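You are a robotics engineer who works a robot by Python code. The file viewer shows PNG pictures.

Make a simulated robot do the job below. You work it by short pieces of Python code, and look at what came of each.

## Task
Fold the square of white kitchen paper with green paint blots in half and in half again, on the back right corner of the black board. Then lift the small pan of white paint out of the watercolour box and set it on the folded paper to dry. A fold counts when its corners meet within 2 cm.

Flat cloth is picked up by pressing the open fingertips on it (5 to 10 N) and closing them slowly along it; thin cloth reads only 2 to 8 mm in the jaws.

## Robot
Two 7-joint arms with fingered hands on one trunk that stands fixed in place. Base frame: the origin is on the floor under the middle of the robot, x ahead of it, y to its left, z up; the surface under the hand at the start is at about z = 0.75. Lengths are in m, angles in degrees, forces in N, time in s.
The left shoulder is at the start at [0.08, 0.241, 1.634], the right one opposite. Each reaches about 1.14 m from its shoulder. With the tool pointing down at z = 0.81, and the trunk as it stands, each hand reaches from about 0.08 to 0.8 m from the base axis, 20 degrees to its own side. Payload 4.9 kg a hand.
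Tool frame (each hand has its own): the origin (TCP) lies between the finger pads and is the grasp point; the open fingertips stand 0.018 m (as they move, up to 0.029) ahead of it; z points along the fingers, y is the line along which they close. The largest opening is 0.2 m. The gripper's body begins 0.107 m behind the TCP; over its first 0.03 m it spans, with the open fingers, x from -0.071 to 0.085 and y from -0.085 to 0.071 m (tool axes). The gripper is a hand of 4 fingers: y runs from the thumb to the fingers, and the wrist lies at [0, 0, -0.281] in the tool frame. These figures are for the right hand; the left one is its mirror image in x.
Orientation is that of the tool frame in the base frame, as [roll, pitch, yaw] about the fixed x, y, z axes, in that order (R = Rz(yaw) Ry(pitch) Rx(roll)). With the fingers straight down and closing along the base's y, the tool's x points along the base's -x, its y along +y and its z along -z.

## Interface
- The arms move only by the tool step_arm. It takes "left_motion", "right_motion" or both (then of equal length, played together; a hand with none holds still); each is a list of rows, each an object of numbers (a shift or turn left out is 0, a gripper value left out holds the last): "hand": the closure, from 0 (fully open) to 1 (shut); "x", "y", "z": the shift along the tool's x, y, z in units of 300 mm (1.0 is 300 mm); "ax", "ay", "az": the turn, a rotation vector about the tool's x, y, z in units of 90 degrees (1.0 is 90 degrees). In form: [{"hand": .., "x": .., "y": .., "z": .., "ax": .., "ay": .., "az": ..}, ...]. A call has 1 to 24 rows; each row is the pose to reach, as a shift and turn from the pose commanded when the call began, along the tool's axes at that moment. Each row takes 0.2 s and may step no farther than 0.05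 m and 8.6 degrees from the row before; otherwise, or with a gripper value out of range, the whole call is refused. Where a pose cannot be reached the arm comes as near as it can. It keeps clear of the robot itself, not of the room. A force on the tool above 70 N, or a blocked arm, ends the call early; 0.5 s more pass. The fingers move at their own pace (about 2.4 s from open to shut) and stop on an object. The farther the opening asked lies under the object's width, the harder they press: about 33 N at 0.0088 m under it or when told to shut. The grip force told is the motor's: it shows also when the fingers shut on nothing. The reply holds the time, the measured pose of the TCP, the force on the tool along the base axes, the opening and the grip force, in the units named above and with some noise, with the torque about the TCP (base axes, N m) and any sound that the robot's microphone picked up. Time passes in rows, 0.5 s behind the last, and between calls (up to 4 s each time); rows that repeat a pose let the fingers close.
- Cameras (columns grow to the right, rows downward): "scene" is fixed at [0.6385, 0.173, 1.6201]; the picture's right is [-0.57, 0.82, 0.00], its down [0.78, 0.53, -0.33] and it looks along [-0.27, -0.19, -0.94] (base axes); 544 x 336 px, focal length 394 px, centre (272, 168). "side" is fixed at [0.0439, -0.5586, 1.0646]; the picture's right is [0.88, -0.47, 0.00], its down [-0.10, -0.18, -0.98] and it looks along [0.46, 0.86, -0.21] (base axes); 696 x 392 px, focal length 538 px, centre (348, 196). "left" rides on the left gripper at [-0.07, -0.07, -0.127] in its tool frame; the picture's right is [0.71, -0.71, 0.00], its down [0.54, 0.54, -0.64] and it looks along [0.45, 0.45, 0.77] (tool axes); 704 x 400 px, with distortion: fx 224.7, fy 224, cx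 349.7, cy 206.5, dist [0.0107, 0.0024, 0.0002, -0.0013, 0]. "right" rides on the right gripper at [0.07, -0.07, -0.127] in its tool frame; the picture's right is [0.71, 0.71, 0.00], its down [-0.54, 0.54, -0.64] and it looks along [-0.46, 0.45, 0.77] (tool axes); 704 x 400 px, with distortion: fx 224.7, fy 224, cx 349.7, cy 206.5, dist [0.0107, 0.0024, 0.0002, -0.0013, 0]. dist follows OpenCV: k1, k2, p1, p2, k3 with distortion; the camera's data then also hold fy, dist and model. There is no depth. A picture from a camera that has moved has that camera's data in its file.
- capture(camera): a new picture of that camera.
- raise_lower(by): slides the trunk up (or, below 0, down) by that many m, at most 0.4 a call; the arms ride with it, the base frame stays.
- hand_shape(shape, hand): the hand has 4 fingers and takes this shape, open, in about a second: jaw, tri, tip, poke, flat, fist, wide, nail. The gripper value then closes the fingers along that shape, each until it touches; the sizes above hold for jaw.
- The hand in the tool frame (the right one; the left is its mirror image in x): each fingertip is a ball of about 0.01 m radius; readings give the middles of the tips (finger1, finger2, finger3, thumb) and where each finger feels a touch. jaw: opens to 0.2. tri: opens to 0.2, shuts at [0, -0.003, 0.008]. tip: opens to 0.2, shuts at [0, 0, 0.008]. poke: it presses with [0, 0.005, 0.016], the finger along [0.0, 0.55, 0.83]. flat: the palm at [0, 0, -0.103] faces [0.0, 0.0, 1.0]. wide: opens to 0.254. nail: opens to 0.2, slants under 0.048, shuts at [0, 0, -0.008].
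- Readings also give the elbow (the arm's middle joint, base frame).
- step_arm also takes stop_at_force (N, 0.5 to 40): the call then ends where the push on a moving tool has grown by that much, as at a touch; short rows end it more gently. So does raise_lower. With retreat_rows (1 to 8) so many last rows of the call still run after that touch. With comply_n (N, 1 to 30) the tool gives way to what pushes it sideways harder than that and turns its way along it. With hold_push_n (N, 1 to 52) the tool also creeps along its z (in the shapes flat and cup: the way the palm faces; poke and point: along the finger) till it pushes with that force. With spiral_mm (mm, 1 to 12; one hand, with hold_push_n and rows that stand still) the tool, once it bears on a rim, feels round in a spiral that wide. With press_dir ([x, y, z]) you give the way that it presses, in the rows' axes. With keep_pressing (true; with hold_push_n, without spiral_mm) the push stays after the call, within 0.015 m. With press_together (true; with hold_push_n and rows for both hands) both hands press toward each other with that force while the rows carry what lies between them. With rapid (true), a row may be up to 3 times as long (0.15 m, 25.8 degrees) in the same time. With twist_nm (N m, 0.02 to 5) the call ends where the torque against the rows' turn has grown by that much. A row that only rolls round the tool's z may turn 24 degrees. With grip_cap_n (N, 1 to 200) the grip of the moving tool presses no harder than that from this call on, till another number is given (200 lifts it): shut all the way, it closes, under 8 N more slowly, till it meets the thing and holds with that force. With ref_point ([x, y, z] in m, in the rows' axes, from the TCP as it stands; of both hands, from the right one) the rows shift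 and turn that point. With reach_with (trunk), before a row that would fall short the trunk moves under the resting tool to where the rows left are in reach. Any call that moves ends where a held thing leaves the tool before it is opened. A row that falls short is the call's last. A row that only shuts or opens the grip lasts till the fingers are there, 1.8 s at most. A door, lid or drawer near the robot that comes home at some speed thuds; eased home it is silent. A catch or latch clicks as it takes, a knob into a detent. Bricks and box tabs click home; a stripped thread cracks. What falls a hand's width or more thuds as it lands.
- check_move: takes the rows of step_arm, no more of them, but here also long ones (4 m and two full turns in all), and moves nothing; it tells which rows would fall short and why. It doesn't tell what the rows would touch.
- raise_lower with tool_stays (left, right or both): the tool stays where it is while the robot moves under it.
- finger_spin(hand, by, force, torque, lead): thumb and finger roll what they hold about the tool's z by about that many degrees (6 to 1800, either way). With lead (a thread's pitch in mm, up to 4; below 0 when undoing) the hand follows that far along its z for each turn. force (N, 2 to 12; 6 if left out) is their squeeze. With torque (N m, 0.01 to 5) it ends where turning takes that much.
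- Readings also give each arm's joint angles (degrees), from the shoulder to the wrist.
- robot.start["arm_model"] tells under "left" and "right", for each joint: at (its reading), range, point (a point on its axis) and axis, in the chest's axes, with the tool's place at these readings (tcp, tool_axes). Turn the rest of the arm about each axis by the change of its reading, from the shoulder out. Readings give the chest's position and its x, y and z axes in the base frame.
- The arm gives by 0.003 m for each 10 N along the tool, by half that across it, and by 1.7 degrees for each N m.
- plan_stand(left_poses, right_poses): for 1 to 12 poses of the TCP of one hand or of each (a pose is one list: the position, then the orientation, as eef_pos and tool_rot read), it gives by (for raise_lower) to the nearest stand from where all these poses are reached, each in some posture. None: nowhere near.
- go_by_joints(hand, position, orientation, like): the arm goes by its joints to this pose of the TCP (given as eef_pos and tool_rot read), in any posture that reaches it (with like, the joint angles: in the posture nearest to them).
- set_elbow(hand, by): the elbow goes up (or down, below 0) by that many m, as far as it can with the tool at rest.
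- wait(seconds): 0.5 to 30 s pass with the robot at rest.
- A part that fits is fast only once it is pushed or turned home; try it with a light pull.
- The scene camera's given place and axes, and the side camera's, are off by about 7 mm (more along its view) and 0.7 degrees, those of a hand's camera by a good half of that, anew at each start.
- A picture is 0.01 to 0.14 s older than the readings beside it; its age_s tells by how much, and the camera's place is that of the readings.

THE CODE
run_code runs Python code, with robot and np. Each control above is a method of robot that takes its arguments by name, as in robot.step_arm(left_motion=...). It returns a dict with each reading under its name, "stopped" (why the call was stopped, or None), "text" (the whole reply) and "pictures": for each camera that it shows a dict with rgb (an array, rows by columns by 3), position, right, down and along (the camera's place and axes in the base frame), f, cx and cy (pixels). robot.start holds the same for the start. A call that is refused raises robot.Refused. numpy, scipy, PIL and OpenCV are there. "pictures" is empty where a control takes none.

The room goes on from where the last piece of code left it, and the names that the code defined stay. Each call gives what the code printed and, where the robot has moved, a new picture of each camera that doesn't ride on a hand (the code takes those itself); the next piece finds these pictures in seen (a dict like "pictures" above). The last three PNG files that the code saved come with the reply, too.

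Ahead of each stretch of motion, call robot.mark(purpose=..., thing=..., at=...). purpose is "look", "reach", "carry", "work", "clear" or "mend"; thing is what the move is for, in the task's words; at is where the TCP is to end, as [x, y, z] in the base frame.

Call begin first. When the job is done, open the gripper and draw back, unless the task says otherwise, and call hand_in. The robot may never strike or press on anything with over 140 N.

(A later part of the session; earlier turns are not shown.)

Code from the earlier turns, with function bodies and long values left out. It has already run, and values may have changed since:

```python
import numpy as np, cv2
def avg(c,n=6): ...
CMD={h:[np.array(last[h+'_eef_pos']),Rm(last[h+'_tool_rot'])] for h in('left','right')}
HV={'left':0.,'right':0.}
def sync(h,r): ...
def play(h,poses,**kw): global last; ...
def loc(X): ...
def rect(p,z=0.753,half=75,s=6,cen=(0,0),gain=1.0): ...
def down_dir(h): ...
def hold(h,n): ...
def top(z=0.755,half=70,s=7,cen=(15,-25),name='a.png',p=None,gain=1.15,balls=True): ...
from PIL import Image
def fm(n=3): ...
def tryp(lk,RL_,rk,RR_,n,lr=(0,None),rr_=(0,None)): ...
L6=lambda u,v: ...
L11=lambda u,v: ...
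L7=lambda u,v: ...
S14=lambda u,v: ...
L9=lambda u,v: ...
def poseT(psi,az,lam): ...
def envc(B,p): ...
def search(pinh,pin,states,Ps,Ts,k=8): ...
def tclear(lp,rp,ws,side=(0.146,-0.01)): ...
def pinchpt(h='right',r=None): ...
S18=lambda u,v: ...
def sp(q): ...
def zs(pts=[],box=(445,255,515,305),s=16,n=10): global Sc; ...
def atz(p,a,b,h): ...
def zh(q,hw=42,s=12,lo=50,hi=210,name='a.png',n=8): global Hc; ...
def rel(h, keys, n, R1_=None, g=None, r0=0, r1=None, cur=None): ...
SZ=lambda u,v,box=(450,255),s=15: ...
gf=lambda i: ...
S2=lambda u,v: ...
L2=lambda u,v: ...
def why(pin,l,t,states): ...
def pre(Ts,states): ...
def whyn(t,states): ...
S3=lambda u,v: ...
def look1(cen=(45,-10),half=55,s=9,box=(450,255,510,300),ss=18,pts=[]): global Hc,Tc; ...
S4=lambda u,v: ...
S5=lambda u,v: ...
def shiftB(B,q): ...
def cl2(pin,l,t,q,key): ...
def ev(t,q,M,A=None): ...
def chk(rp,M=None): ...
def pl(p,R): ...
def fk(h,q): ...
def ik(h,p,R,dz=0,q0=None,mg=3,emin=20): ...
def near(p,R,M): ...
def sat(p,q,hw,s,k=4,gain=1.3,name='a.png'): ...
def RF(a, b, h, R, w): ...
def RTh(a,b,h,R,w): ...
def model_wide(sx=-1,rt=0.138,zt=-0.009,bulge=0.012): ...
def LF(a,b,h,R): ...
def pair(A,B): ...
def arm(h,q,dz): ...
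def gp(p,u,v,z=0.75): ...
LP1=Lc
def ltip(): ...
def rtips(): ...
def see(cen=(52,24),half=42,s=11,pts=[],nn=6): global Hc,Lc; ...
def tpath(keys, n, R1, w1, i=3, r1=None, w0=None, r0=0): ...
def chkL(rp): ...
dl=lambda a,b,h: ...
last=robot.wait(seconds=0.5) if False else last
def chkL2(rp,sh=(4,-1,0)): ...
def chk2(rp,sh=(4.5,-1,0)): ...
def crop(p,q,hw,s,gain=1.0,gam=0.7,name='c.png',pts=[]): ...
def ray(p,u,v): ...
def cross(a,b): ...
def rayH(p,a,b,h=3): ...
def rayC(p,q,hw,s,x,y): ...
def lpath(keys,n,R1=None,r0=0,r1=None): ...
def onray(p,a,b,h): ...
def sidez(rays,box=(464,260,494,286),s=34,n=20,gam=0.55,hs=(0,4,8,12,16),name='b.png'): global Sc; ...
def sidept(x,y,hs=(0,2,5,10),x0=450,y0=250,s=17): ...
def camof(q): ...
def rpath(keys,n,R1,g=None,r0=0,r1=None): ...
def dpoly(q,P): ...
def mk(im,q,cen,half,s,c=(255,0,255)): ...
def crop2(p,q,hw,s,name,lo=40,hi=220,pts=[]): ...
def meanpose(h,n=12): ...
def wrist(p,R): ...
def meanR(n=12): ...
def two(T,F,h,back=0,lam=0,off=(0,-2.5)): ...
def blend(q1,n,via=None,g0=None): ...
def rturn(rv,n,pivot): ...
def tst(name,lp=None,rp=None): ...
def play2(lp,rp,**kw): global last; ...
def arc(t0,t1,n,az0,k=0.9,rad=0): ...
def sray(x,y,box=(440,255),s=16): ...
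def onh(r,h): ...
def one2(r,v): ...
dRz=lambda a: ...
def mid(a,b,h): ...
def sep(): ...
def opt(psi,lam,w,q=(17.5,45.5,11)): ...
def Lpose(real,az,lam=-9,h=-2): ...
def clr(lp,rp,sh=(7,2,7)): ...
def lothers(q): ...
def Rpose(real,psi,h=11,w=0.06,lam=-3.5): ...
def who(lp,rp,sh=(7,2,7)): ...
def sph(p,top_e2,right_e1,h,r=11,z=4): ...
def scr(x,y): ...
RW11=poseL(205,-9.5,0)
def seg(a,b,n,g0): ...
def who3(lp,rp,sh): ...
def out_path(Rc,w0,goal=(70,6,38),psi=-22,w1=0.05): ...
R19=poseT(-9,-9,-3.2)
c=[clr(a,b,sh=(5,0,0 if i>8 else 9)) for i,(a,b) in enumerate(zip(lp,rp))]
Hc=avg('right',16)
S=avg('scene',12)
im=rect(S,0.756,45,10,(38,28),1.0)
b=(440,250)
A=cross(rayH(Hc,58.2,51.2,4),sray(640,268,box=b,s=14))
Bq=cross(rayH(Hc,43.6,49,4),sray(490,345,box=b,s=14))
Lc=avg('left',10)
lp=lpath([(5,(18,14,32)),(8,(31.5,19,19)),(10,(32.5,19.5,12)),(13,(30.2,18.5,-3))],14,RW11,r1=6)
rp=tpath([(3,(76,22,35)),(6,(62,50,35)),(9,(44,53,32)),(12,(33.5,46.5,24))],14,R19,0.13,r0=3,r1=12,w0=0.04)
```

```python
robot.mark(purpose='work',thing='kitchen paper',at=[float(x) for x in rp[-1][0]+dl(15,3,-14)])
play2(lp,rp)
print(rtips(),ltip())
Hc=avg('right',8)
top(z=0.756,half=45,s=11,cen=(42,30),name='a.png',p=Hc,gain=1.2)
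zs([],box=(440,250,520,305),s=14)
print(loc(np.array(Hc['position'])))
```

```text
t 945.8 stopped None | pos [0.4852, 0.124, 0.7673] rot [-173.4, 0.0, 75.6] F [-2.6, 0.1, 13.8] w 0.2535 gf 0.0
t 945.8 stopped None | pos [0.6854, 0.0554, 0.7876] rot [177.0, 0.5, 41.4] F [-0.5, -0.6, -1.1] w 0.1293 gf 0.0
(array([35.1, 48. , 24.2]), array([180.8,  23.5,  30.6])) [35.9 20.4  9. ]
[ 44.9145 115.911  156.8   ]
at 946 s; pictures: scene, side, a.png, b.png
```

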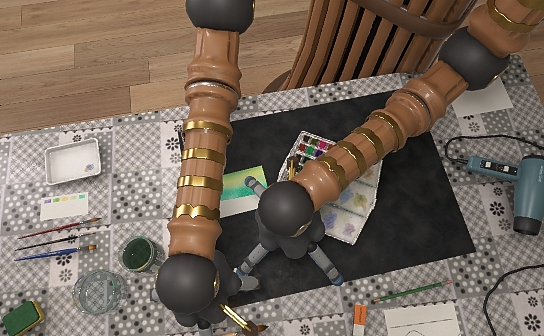

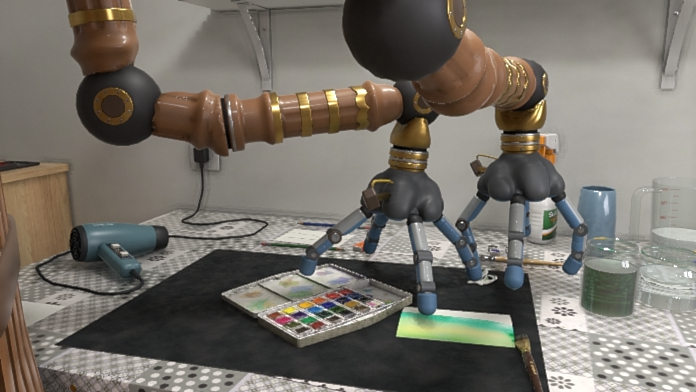

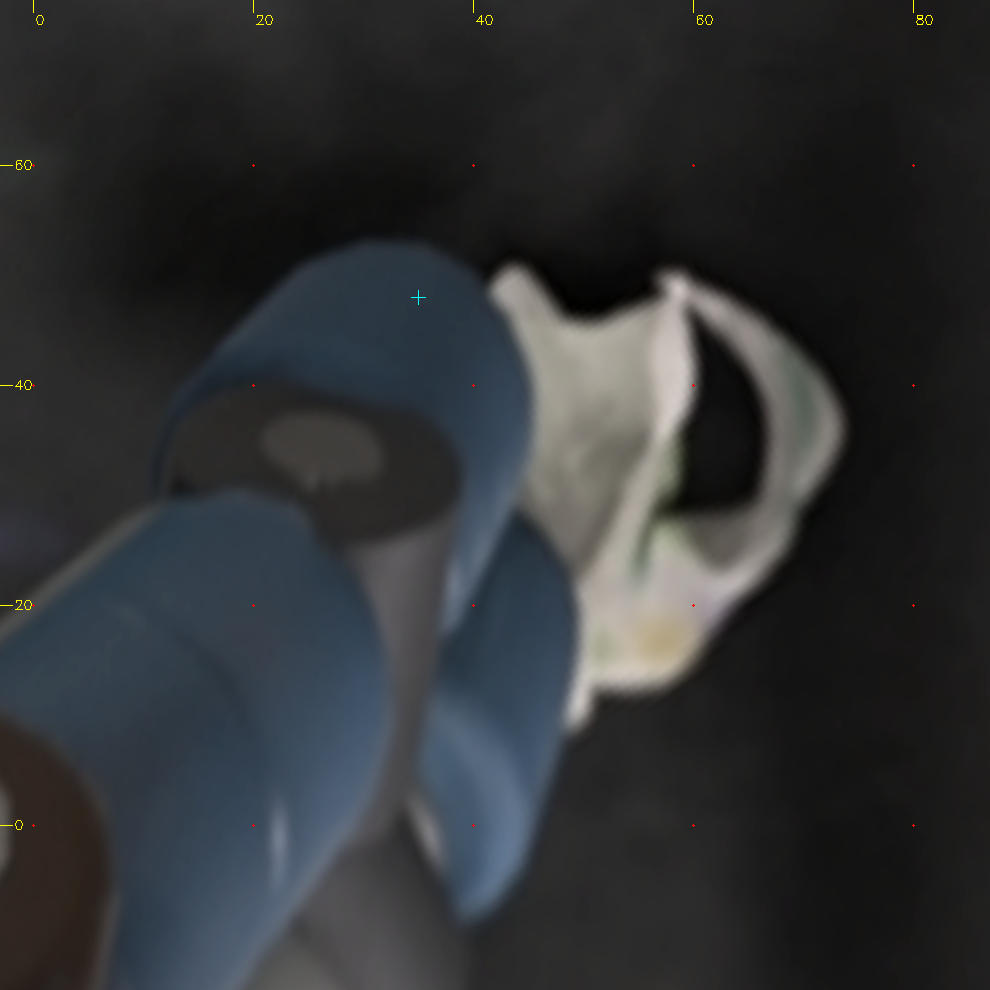

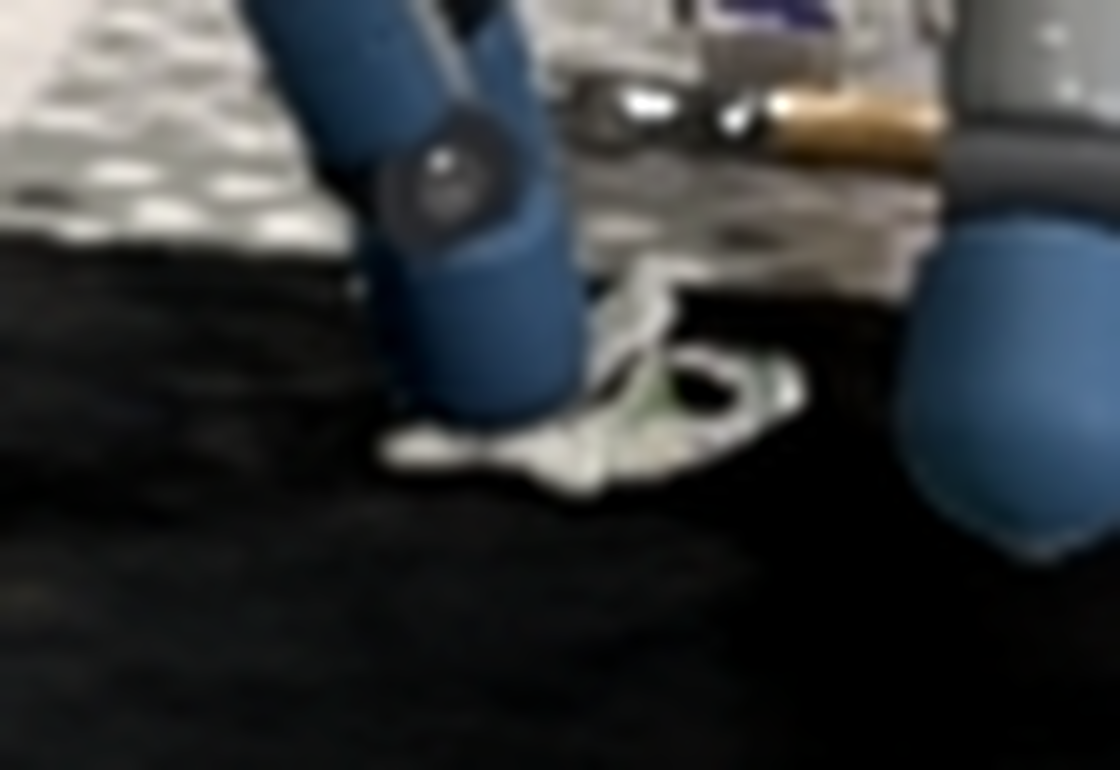

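```python
p0,R0=CMD['right']
rp=[(p0+dl(*q),R0,None) for q in [(0,0.4,-3),(0,0.8,-7),(0,1,-11),(0,1,-13.5),(0,1,-14.5)]]
play('right',rp)
play('right',hold('right',3),hold_push_n=5,press_dir=down_dir('right'),keep_pressing=True)
print(rtips())
p0,R0=CMD['right']
rp=[(p0+dl(*q,0),R0,None) for q in [(2,0),(4.5,0),(7,0.1),(9.5,0.3),(12,0.7),(14,1.1),(15.5,1.5),(15.5,1.5),(15.5,1.5)]]
play('right',rp,hold_push_n=7,press_dir=down_dir('right'),keep_pressing=True)
print(rtips(),ltip(),last['left_ft_force'])
Hc=avg('right',6)
top(z=0.756,half=45,s=11,cen=(42,30),name='c.png',p=Hc,gain=1.2)
play('right',hold('right',4),hold_push_n=13,press_dir=down_dir('right'),keep_pressing=True)
p0,R0=CMD['right']
rp=[(p0+dl(*q),R19,None) for q in [(0,-0.5,3),(0,-1,6),(0,-1,10),(0,-1,15),(-1,-1,21),(-7,0,27),(-15,1,29),(-21,1,29),(-21,1,29)]]
robot.mark(purpose='clear',thing='kitchen paper',at=[float(x) for x in rp[-1][0]])
play('right',rp);sync('right',last)
print(rtips(),ltip())
Hc=avg('right',10)
top(z=0.756,half=45,s=11,cen=(42,30),name='a.png',p=Hc,gain=1.2)
zs([],box=(440,250,520,305),s=14)
print(loc(np.array(Hc['position'])))
```

```text
t 947.1 stopped None | pos [0.686, 0.0546, 0.7748] rot [177.0, 0.5, 41.4] F [0.7, -0.3, 1.2] w 0.1296 gf 0.0
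t 948.0 stopped None | pos [0.6859, 0.0568, 0.7722] rot [177.7, 0.4, 41.5] F [0.7, -0.9, 4.3] w 0.1292 gf 0.1
(array([34.4, 49.3,  9.7]), array([180.3,  25.1,  14.3]))
t 950.2 stopped None | pos [0.6985, 0.047, 0.771] rot [177.9, 0.0, 41.7] F [-1.8, 2.0, 7.0] w 0.1286 gf 0.1
(array([50.3, 49.5,  8.8]), array([196.2,  25.8,  12.8])) [34.6 20.3  9.2] [0.4, -0.7, 12.4]
t 951.5 stopped None | pos [0.699, 0.0481, 0.7711] rot [178.7, 0.0, 42.0] F [-3.8, -1.0, 12.0] w 0.1286 gf 0.1
t 953.9 stopped None | pos [0.6828, 0.0625, 0.795] rot [174.9, 0.3, 41.4] F [0.1, 0.3, -0.6] w 0.1295 gf 0.1
(array([28.8, 51.5, 28.2]), array([174.4,  27.4,  40.7])) [34.1 20.5  7.9]
[ 34.2658 121.0194 162.6   ]
at 954 s; pictures: scene, side, c.png, a.png, b.png
```

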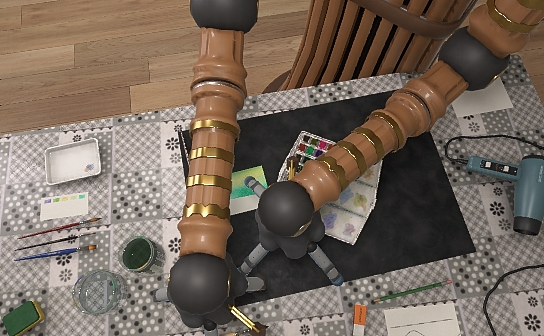

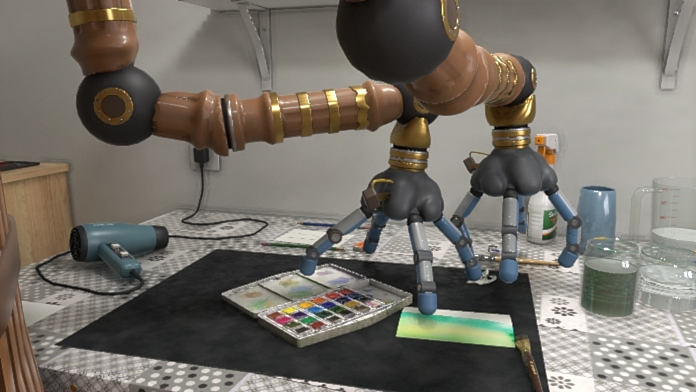

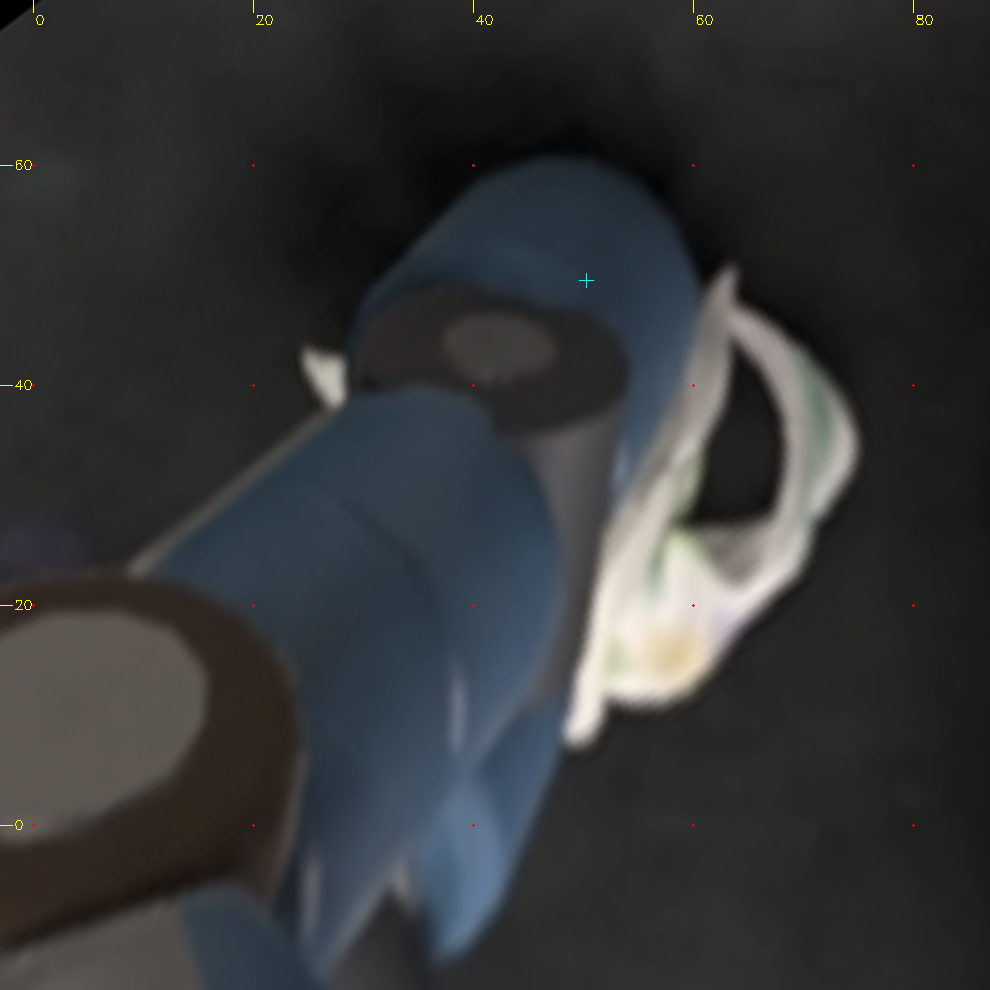

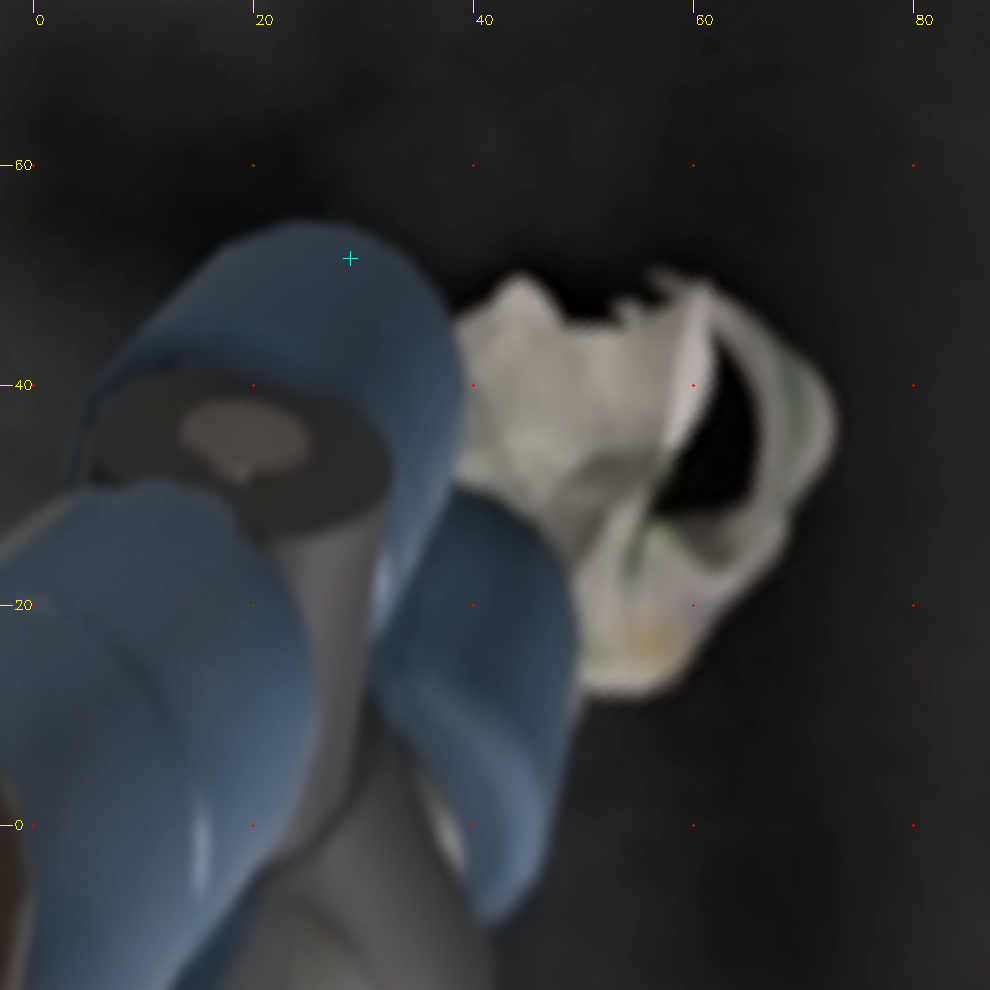

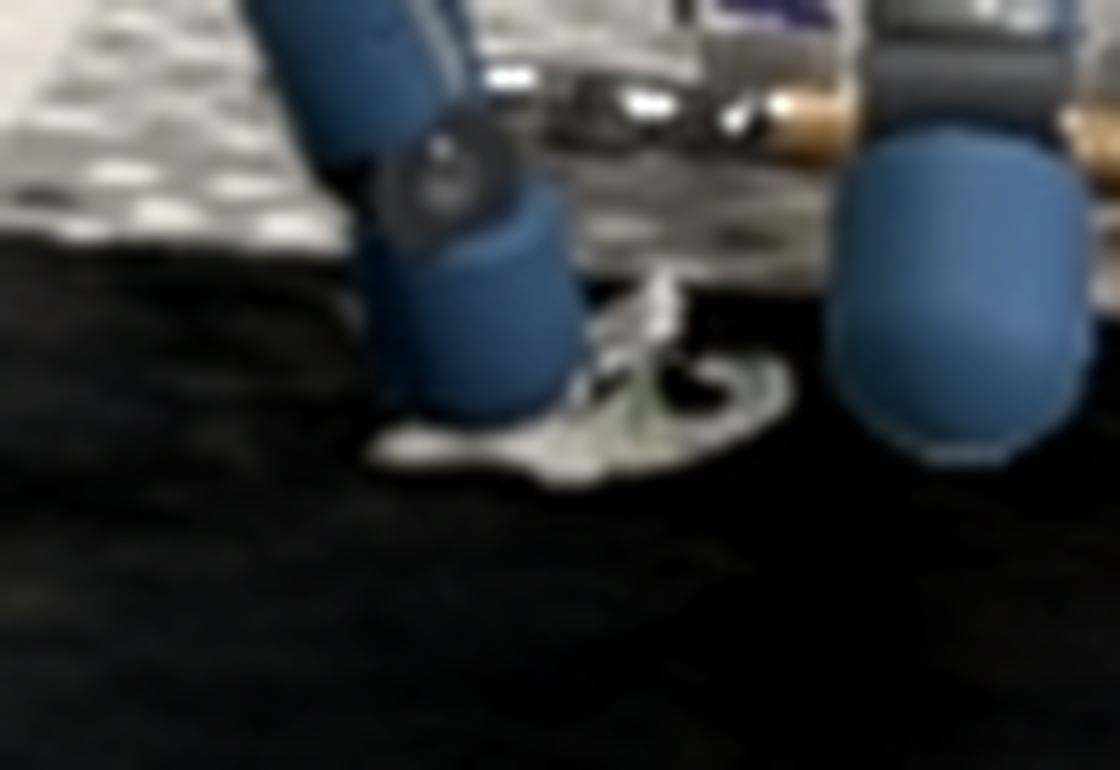

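```python
import inspect
Hc=avg('right',8)
print(loc(np.array(Hc['position'])), rtips(), ltip())
top(z=0.756,half=45,s=10,cen=(45,30),name='a.png')
zs([])
crop2(Hc,(48,35,4),70,7,'c.png')
```

```text
[ 34.2658 121.0194 162.6   ] (array([28.8, 51.5, 28.2]), array([174.4,  27.4,  40.7])) [34.1 20.5  7.9]
at 954 s; pictures: a.png, b.png, c.png
```

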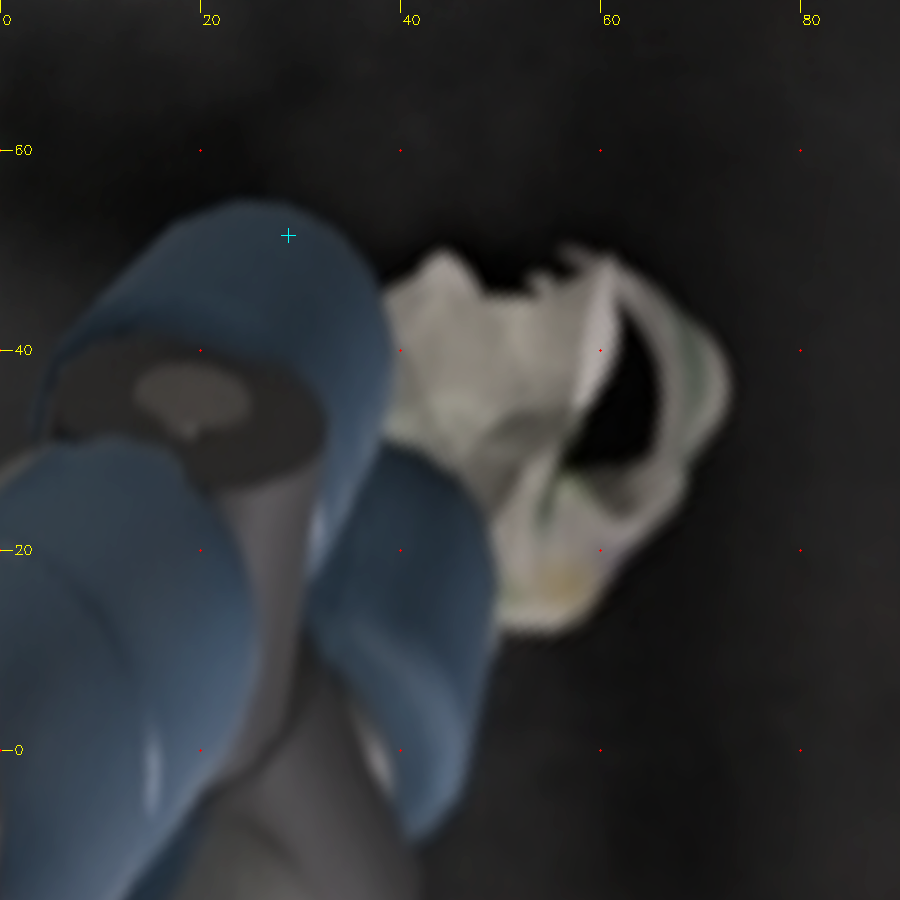

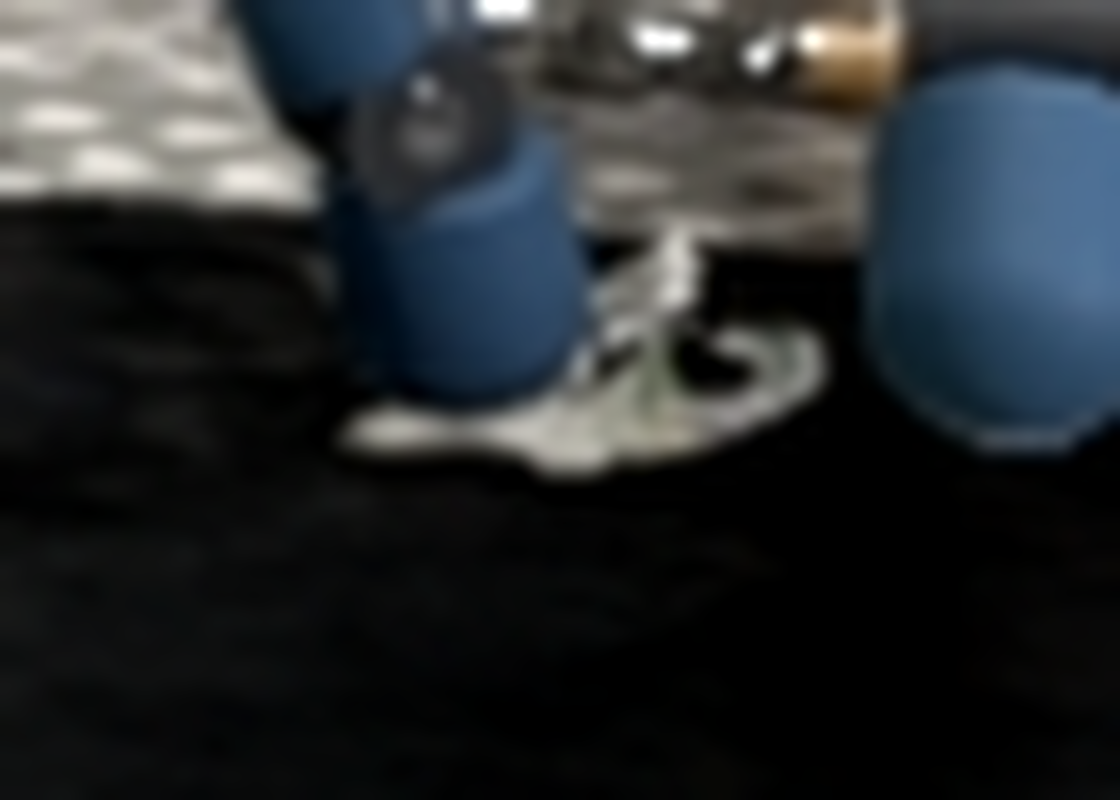

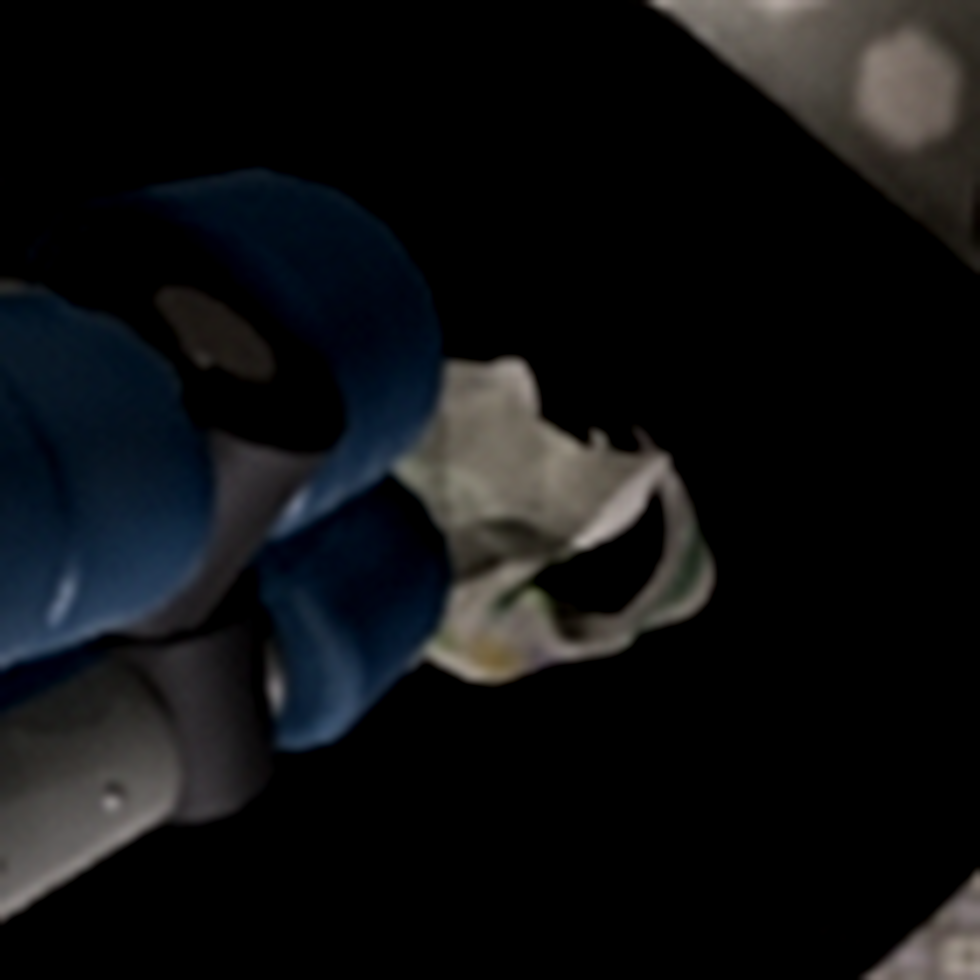

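```python
Rc=CMD['right'][1]
rp=tpath([(2,(42,51,28.5)),(4,(60,50,28)),(6,(72,49.5,22)),(8,(74,49.5,15.5)),(9,(73.5,49.5,14.5))],9,Rc,0.13)
print(chk2(rp,(7,2,7)));tst('a',rp=rp)
```

```text
[(8, 40), (8, 38), (9, 37), (11, 37), (13, 37), (14, 37), (14, 37), (14, 37), (14, 37)]
a | ['every row is in reach']
at 954 s; pictures: scene, side
```

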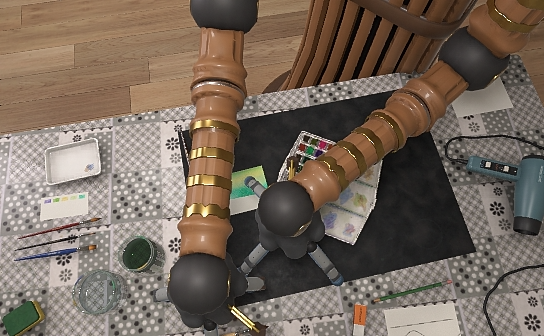

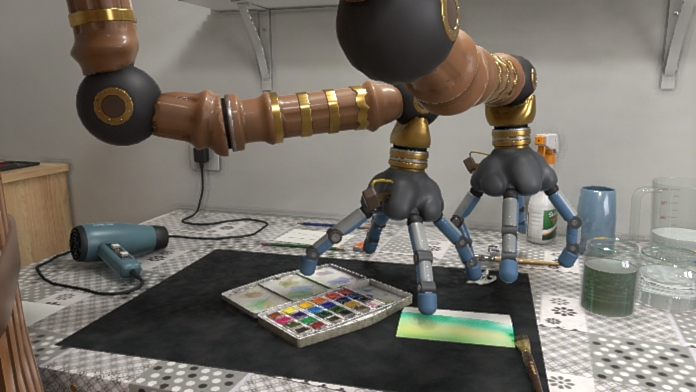

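```python
robot.mark(purpose='reach',thing='kitchen paper (corner A)',at=[float(x) for x in rp[-1][0]])
play('right',rp)
print(rtips())
Hc=avg('right',8)
top(z=0.756,half=45,s=10,cen=(50,35),name='a.png')
zs([])
```

```text
t 956.1 stopped None | pos [0.7157, 0.0314, 0.7815] rot [175.0, 0.4, 41.4] F [0.0, 0.2, 0.2] w 0.1295 gf 0.1
(array([74. , 48.3, 14.9]), array([219.6,  24.2,  27.1]))
at 957 s; pictures: scene, side, a.png, b.png
```

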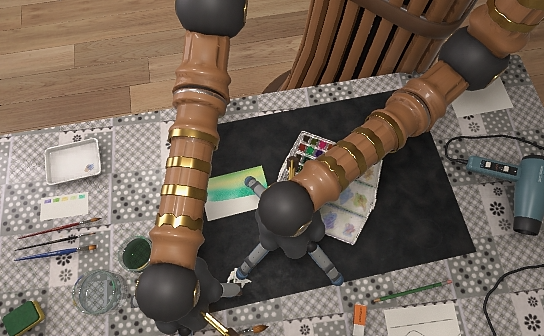

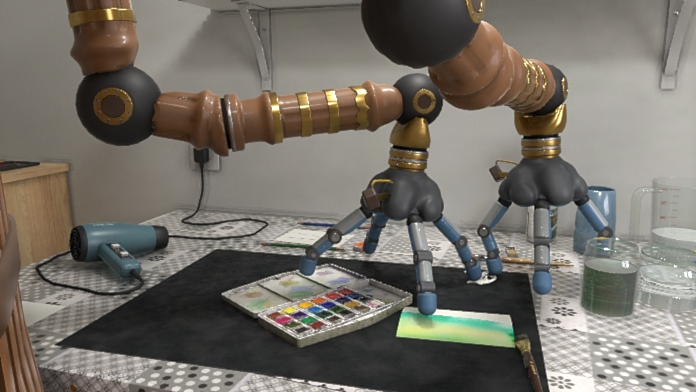

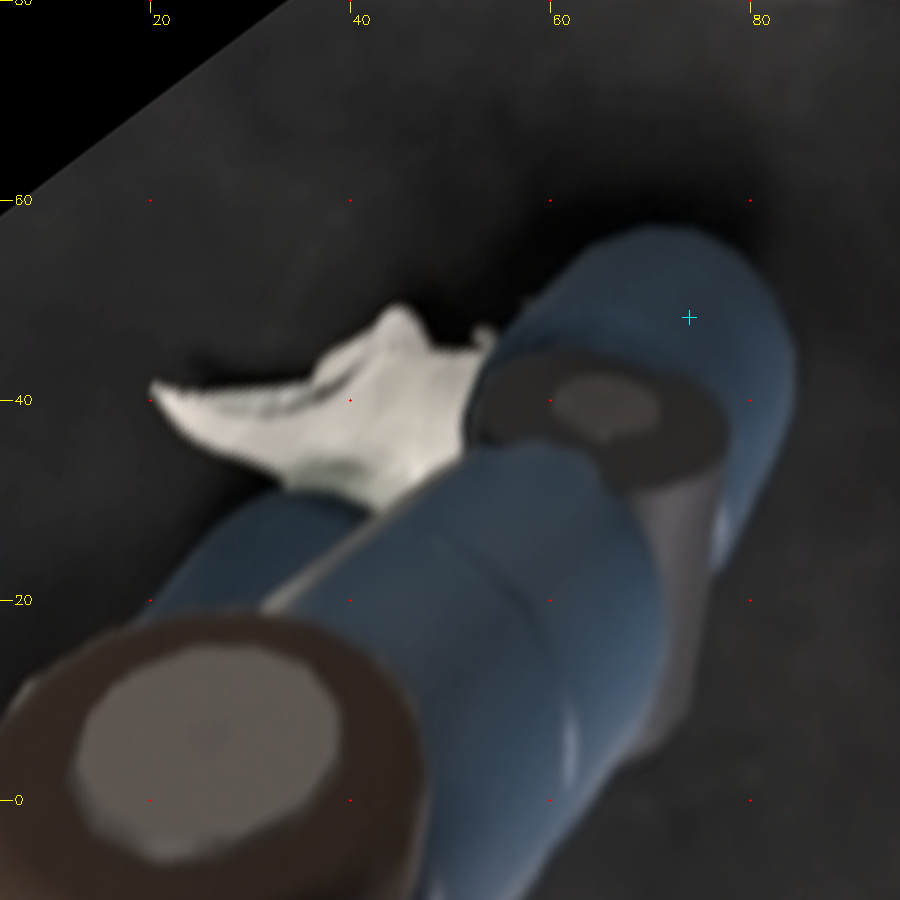

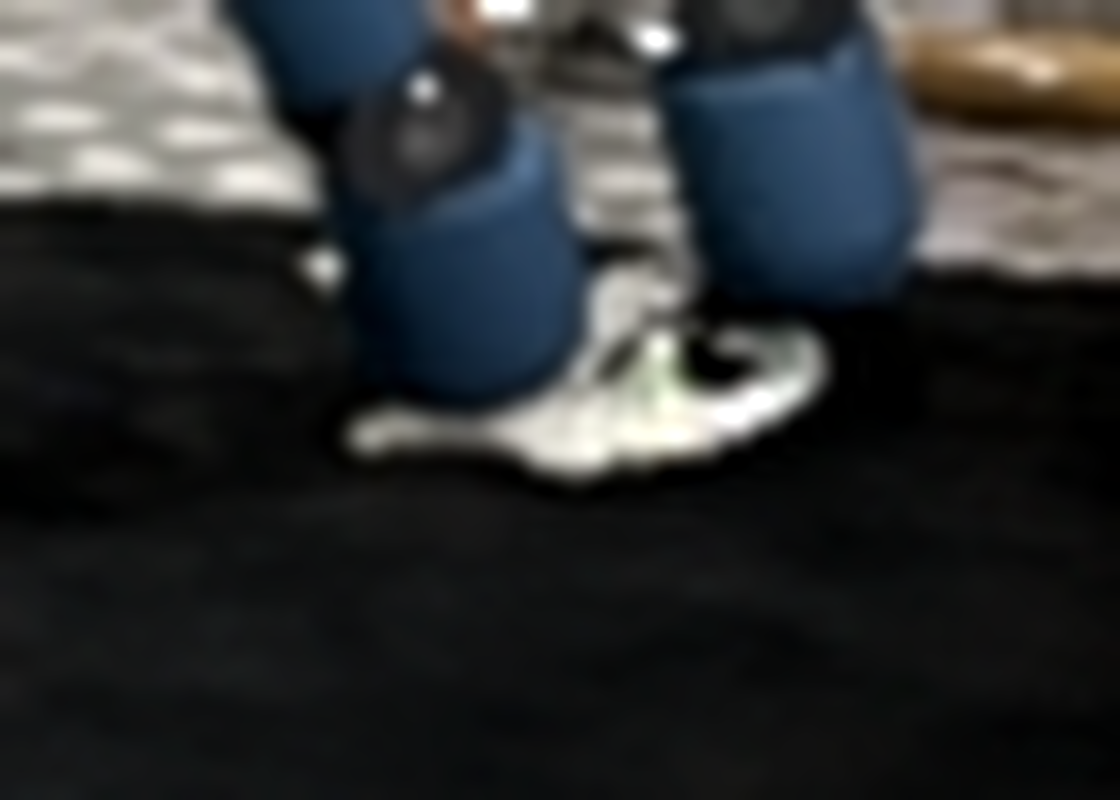

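```python
rp=tpath([(2,(68,48.3,14)),(4,(62,48,13.2)),(6,(57,47.5,12.8))],6,Rc,0.13)
print(chk2(rp,(7,2,7)))
robot.mark(purpose='work',thing='kitchen paper (corner A)',at=[float(x) for x in rp[-1][0]])
play('right',rp)
print(rtips())
Hc=avg('right',8)
top(z=0.756,half=45,s=10,cen=(50,35),name='a.png')
zs([])
```

```text
[(13, 37), (11, 37), (10, 37), (9, 37), (9, 36), (8, 36)]
t 958.7 stopped None | pos [0.7029, 0.041, 0.7784] rot [175.0, 0.4, 41.4] F [-1.1, 0.2, -0.2] w 0.1295 gf 0.1
(array([58. , 47.6, 11.8]), array([203.6,  23.5,  24. ]))
at 959 s; pictures: scene, side, a.png, b.png
```

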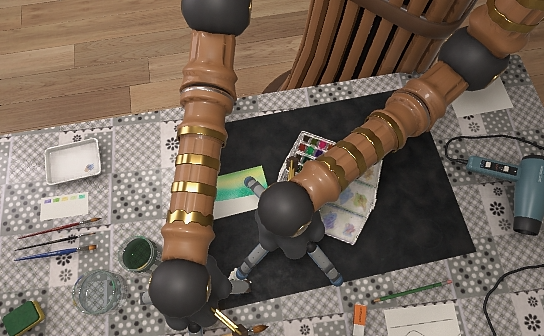

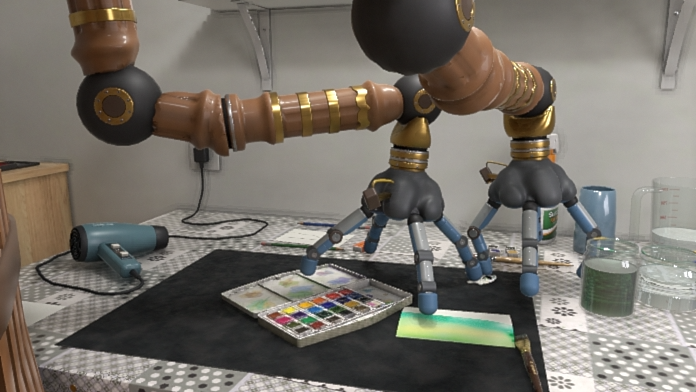

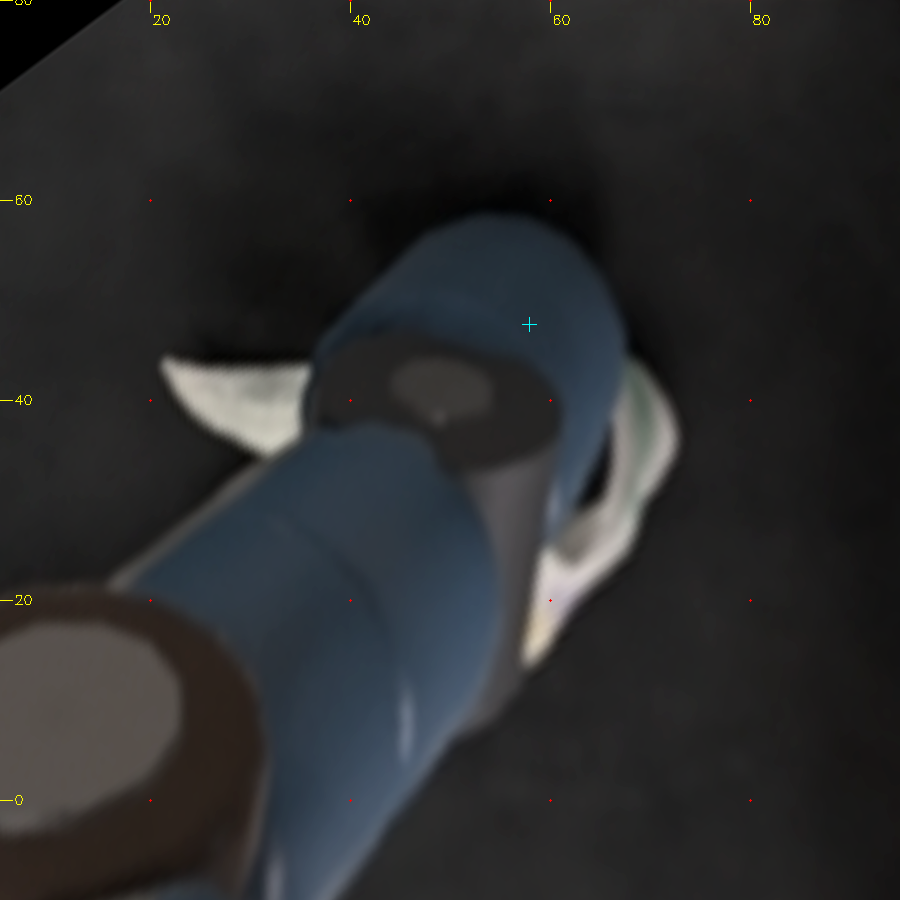

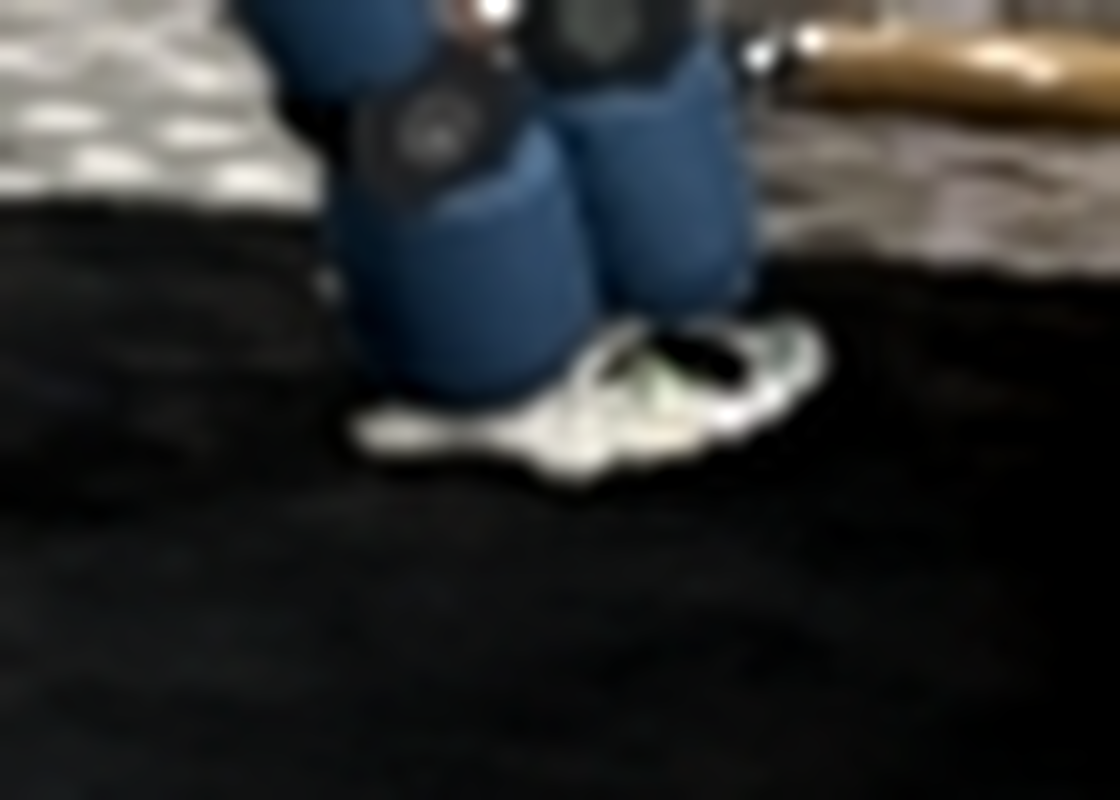

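```python
Lc2=avg('left',8);print(loc(np.array(Lc2['position'])))
crop2(Lc2,(48,45,6),40,11,'c.png')
Sn=avg('scene',10)
crop2(Sn,(48,45,6),24,18,'a.png')
```

```text
[-112.2855 -124.5658  149.2   ]
at 959 s; pictures: c.png, a.png
```

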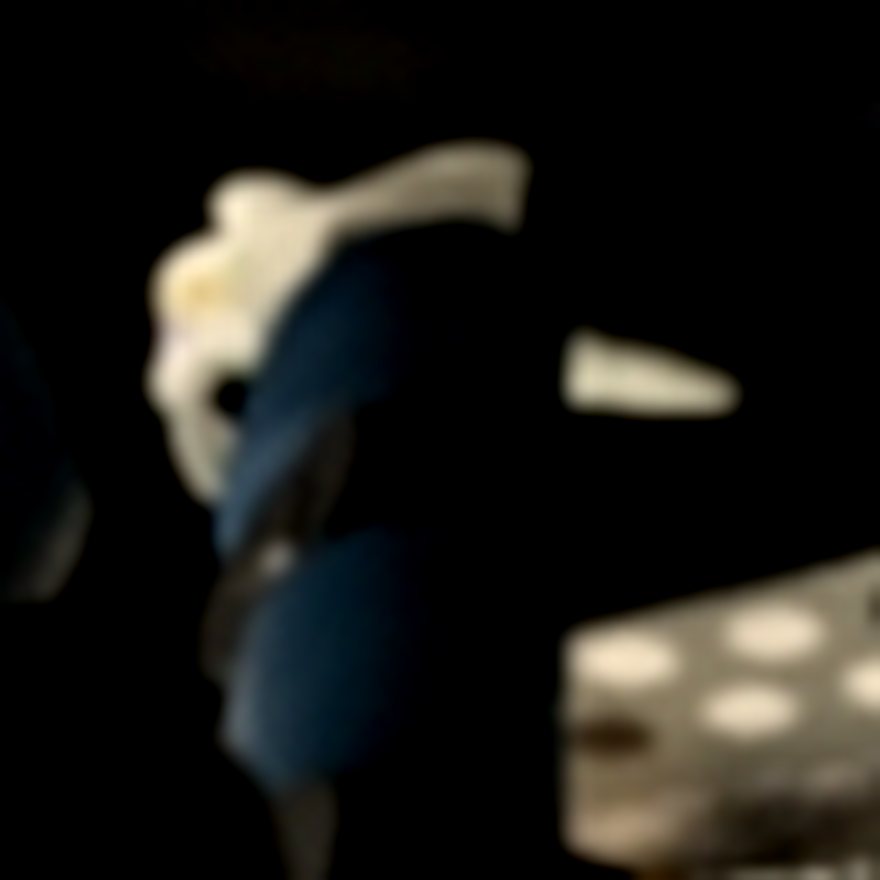

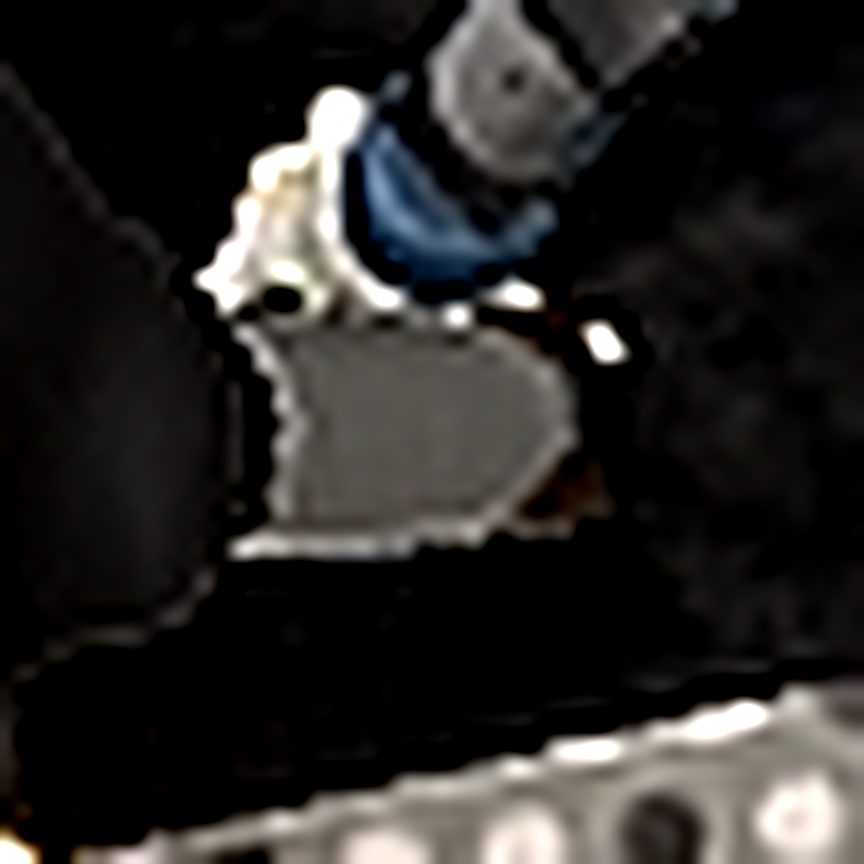

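```python
rp=tpath([(2,(55.5,47,11.3)),(3,(54,46.6,10.6))],3,Rc,0.13)
print(chk2(rp,(7,2,7)))
robot.mark(purpose='work',thing='kitchen paper (corner A)',at=[float(x) for x in rp[-1][0]])
play('right',rp)
print(rtips())
play('right',hold('right',6),hold_push_n=12,press_dir=down_dir('right'),keep_pressing=True)
print(rtips(),last['left_ft_force'])
Hc=avg('right',8)
top(z=0.756,half=45,s=10,cen=(50,35),name='a.png')
zs([])
```

```text
[(7, 35), (7, 35), (6, 35)]
t 959.6 stopped None | pos [0.6987, 0.0442, 0.7787] rot [175.0, 0.3, 41.4] F [-0.4, -1.0, 0.1] w 0.1295 gf 0.0
(array([52.7, 47.4, 12.1]), array([198.3,  23.3,  24.3]))
t 961.4 stopped None | pos [0.6999, 0.0439, 0.7744] rot [176.4, 0.2, 41.8] F [-0.8, -2.9, 12.5] w 0.1293 gf 0.0
(array([53.4, 47.2,  9.9]), array([199.4,  24.3,  18.2])) [2.6, -1.3, 13.0]
at 961 s; pictures: scene, side, a.png, b.png
```

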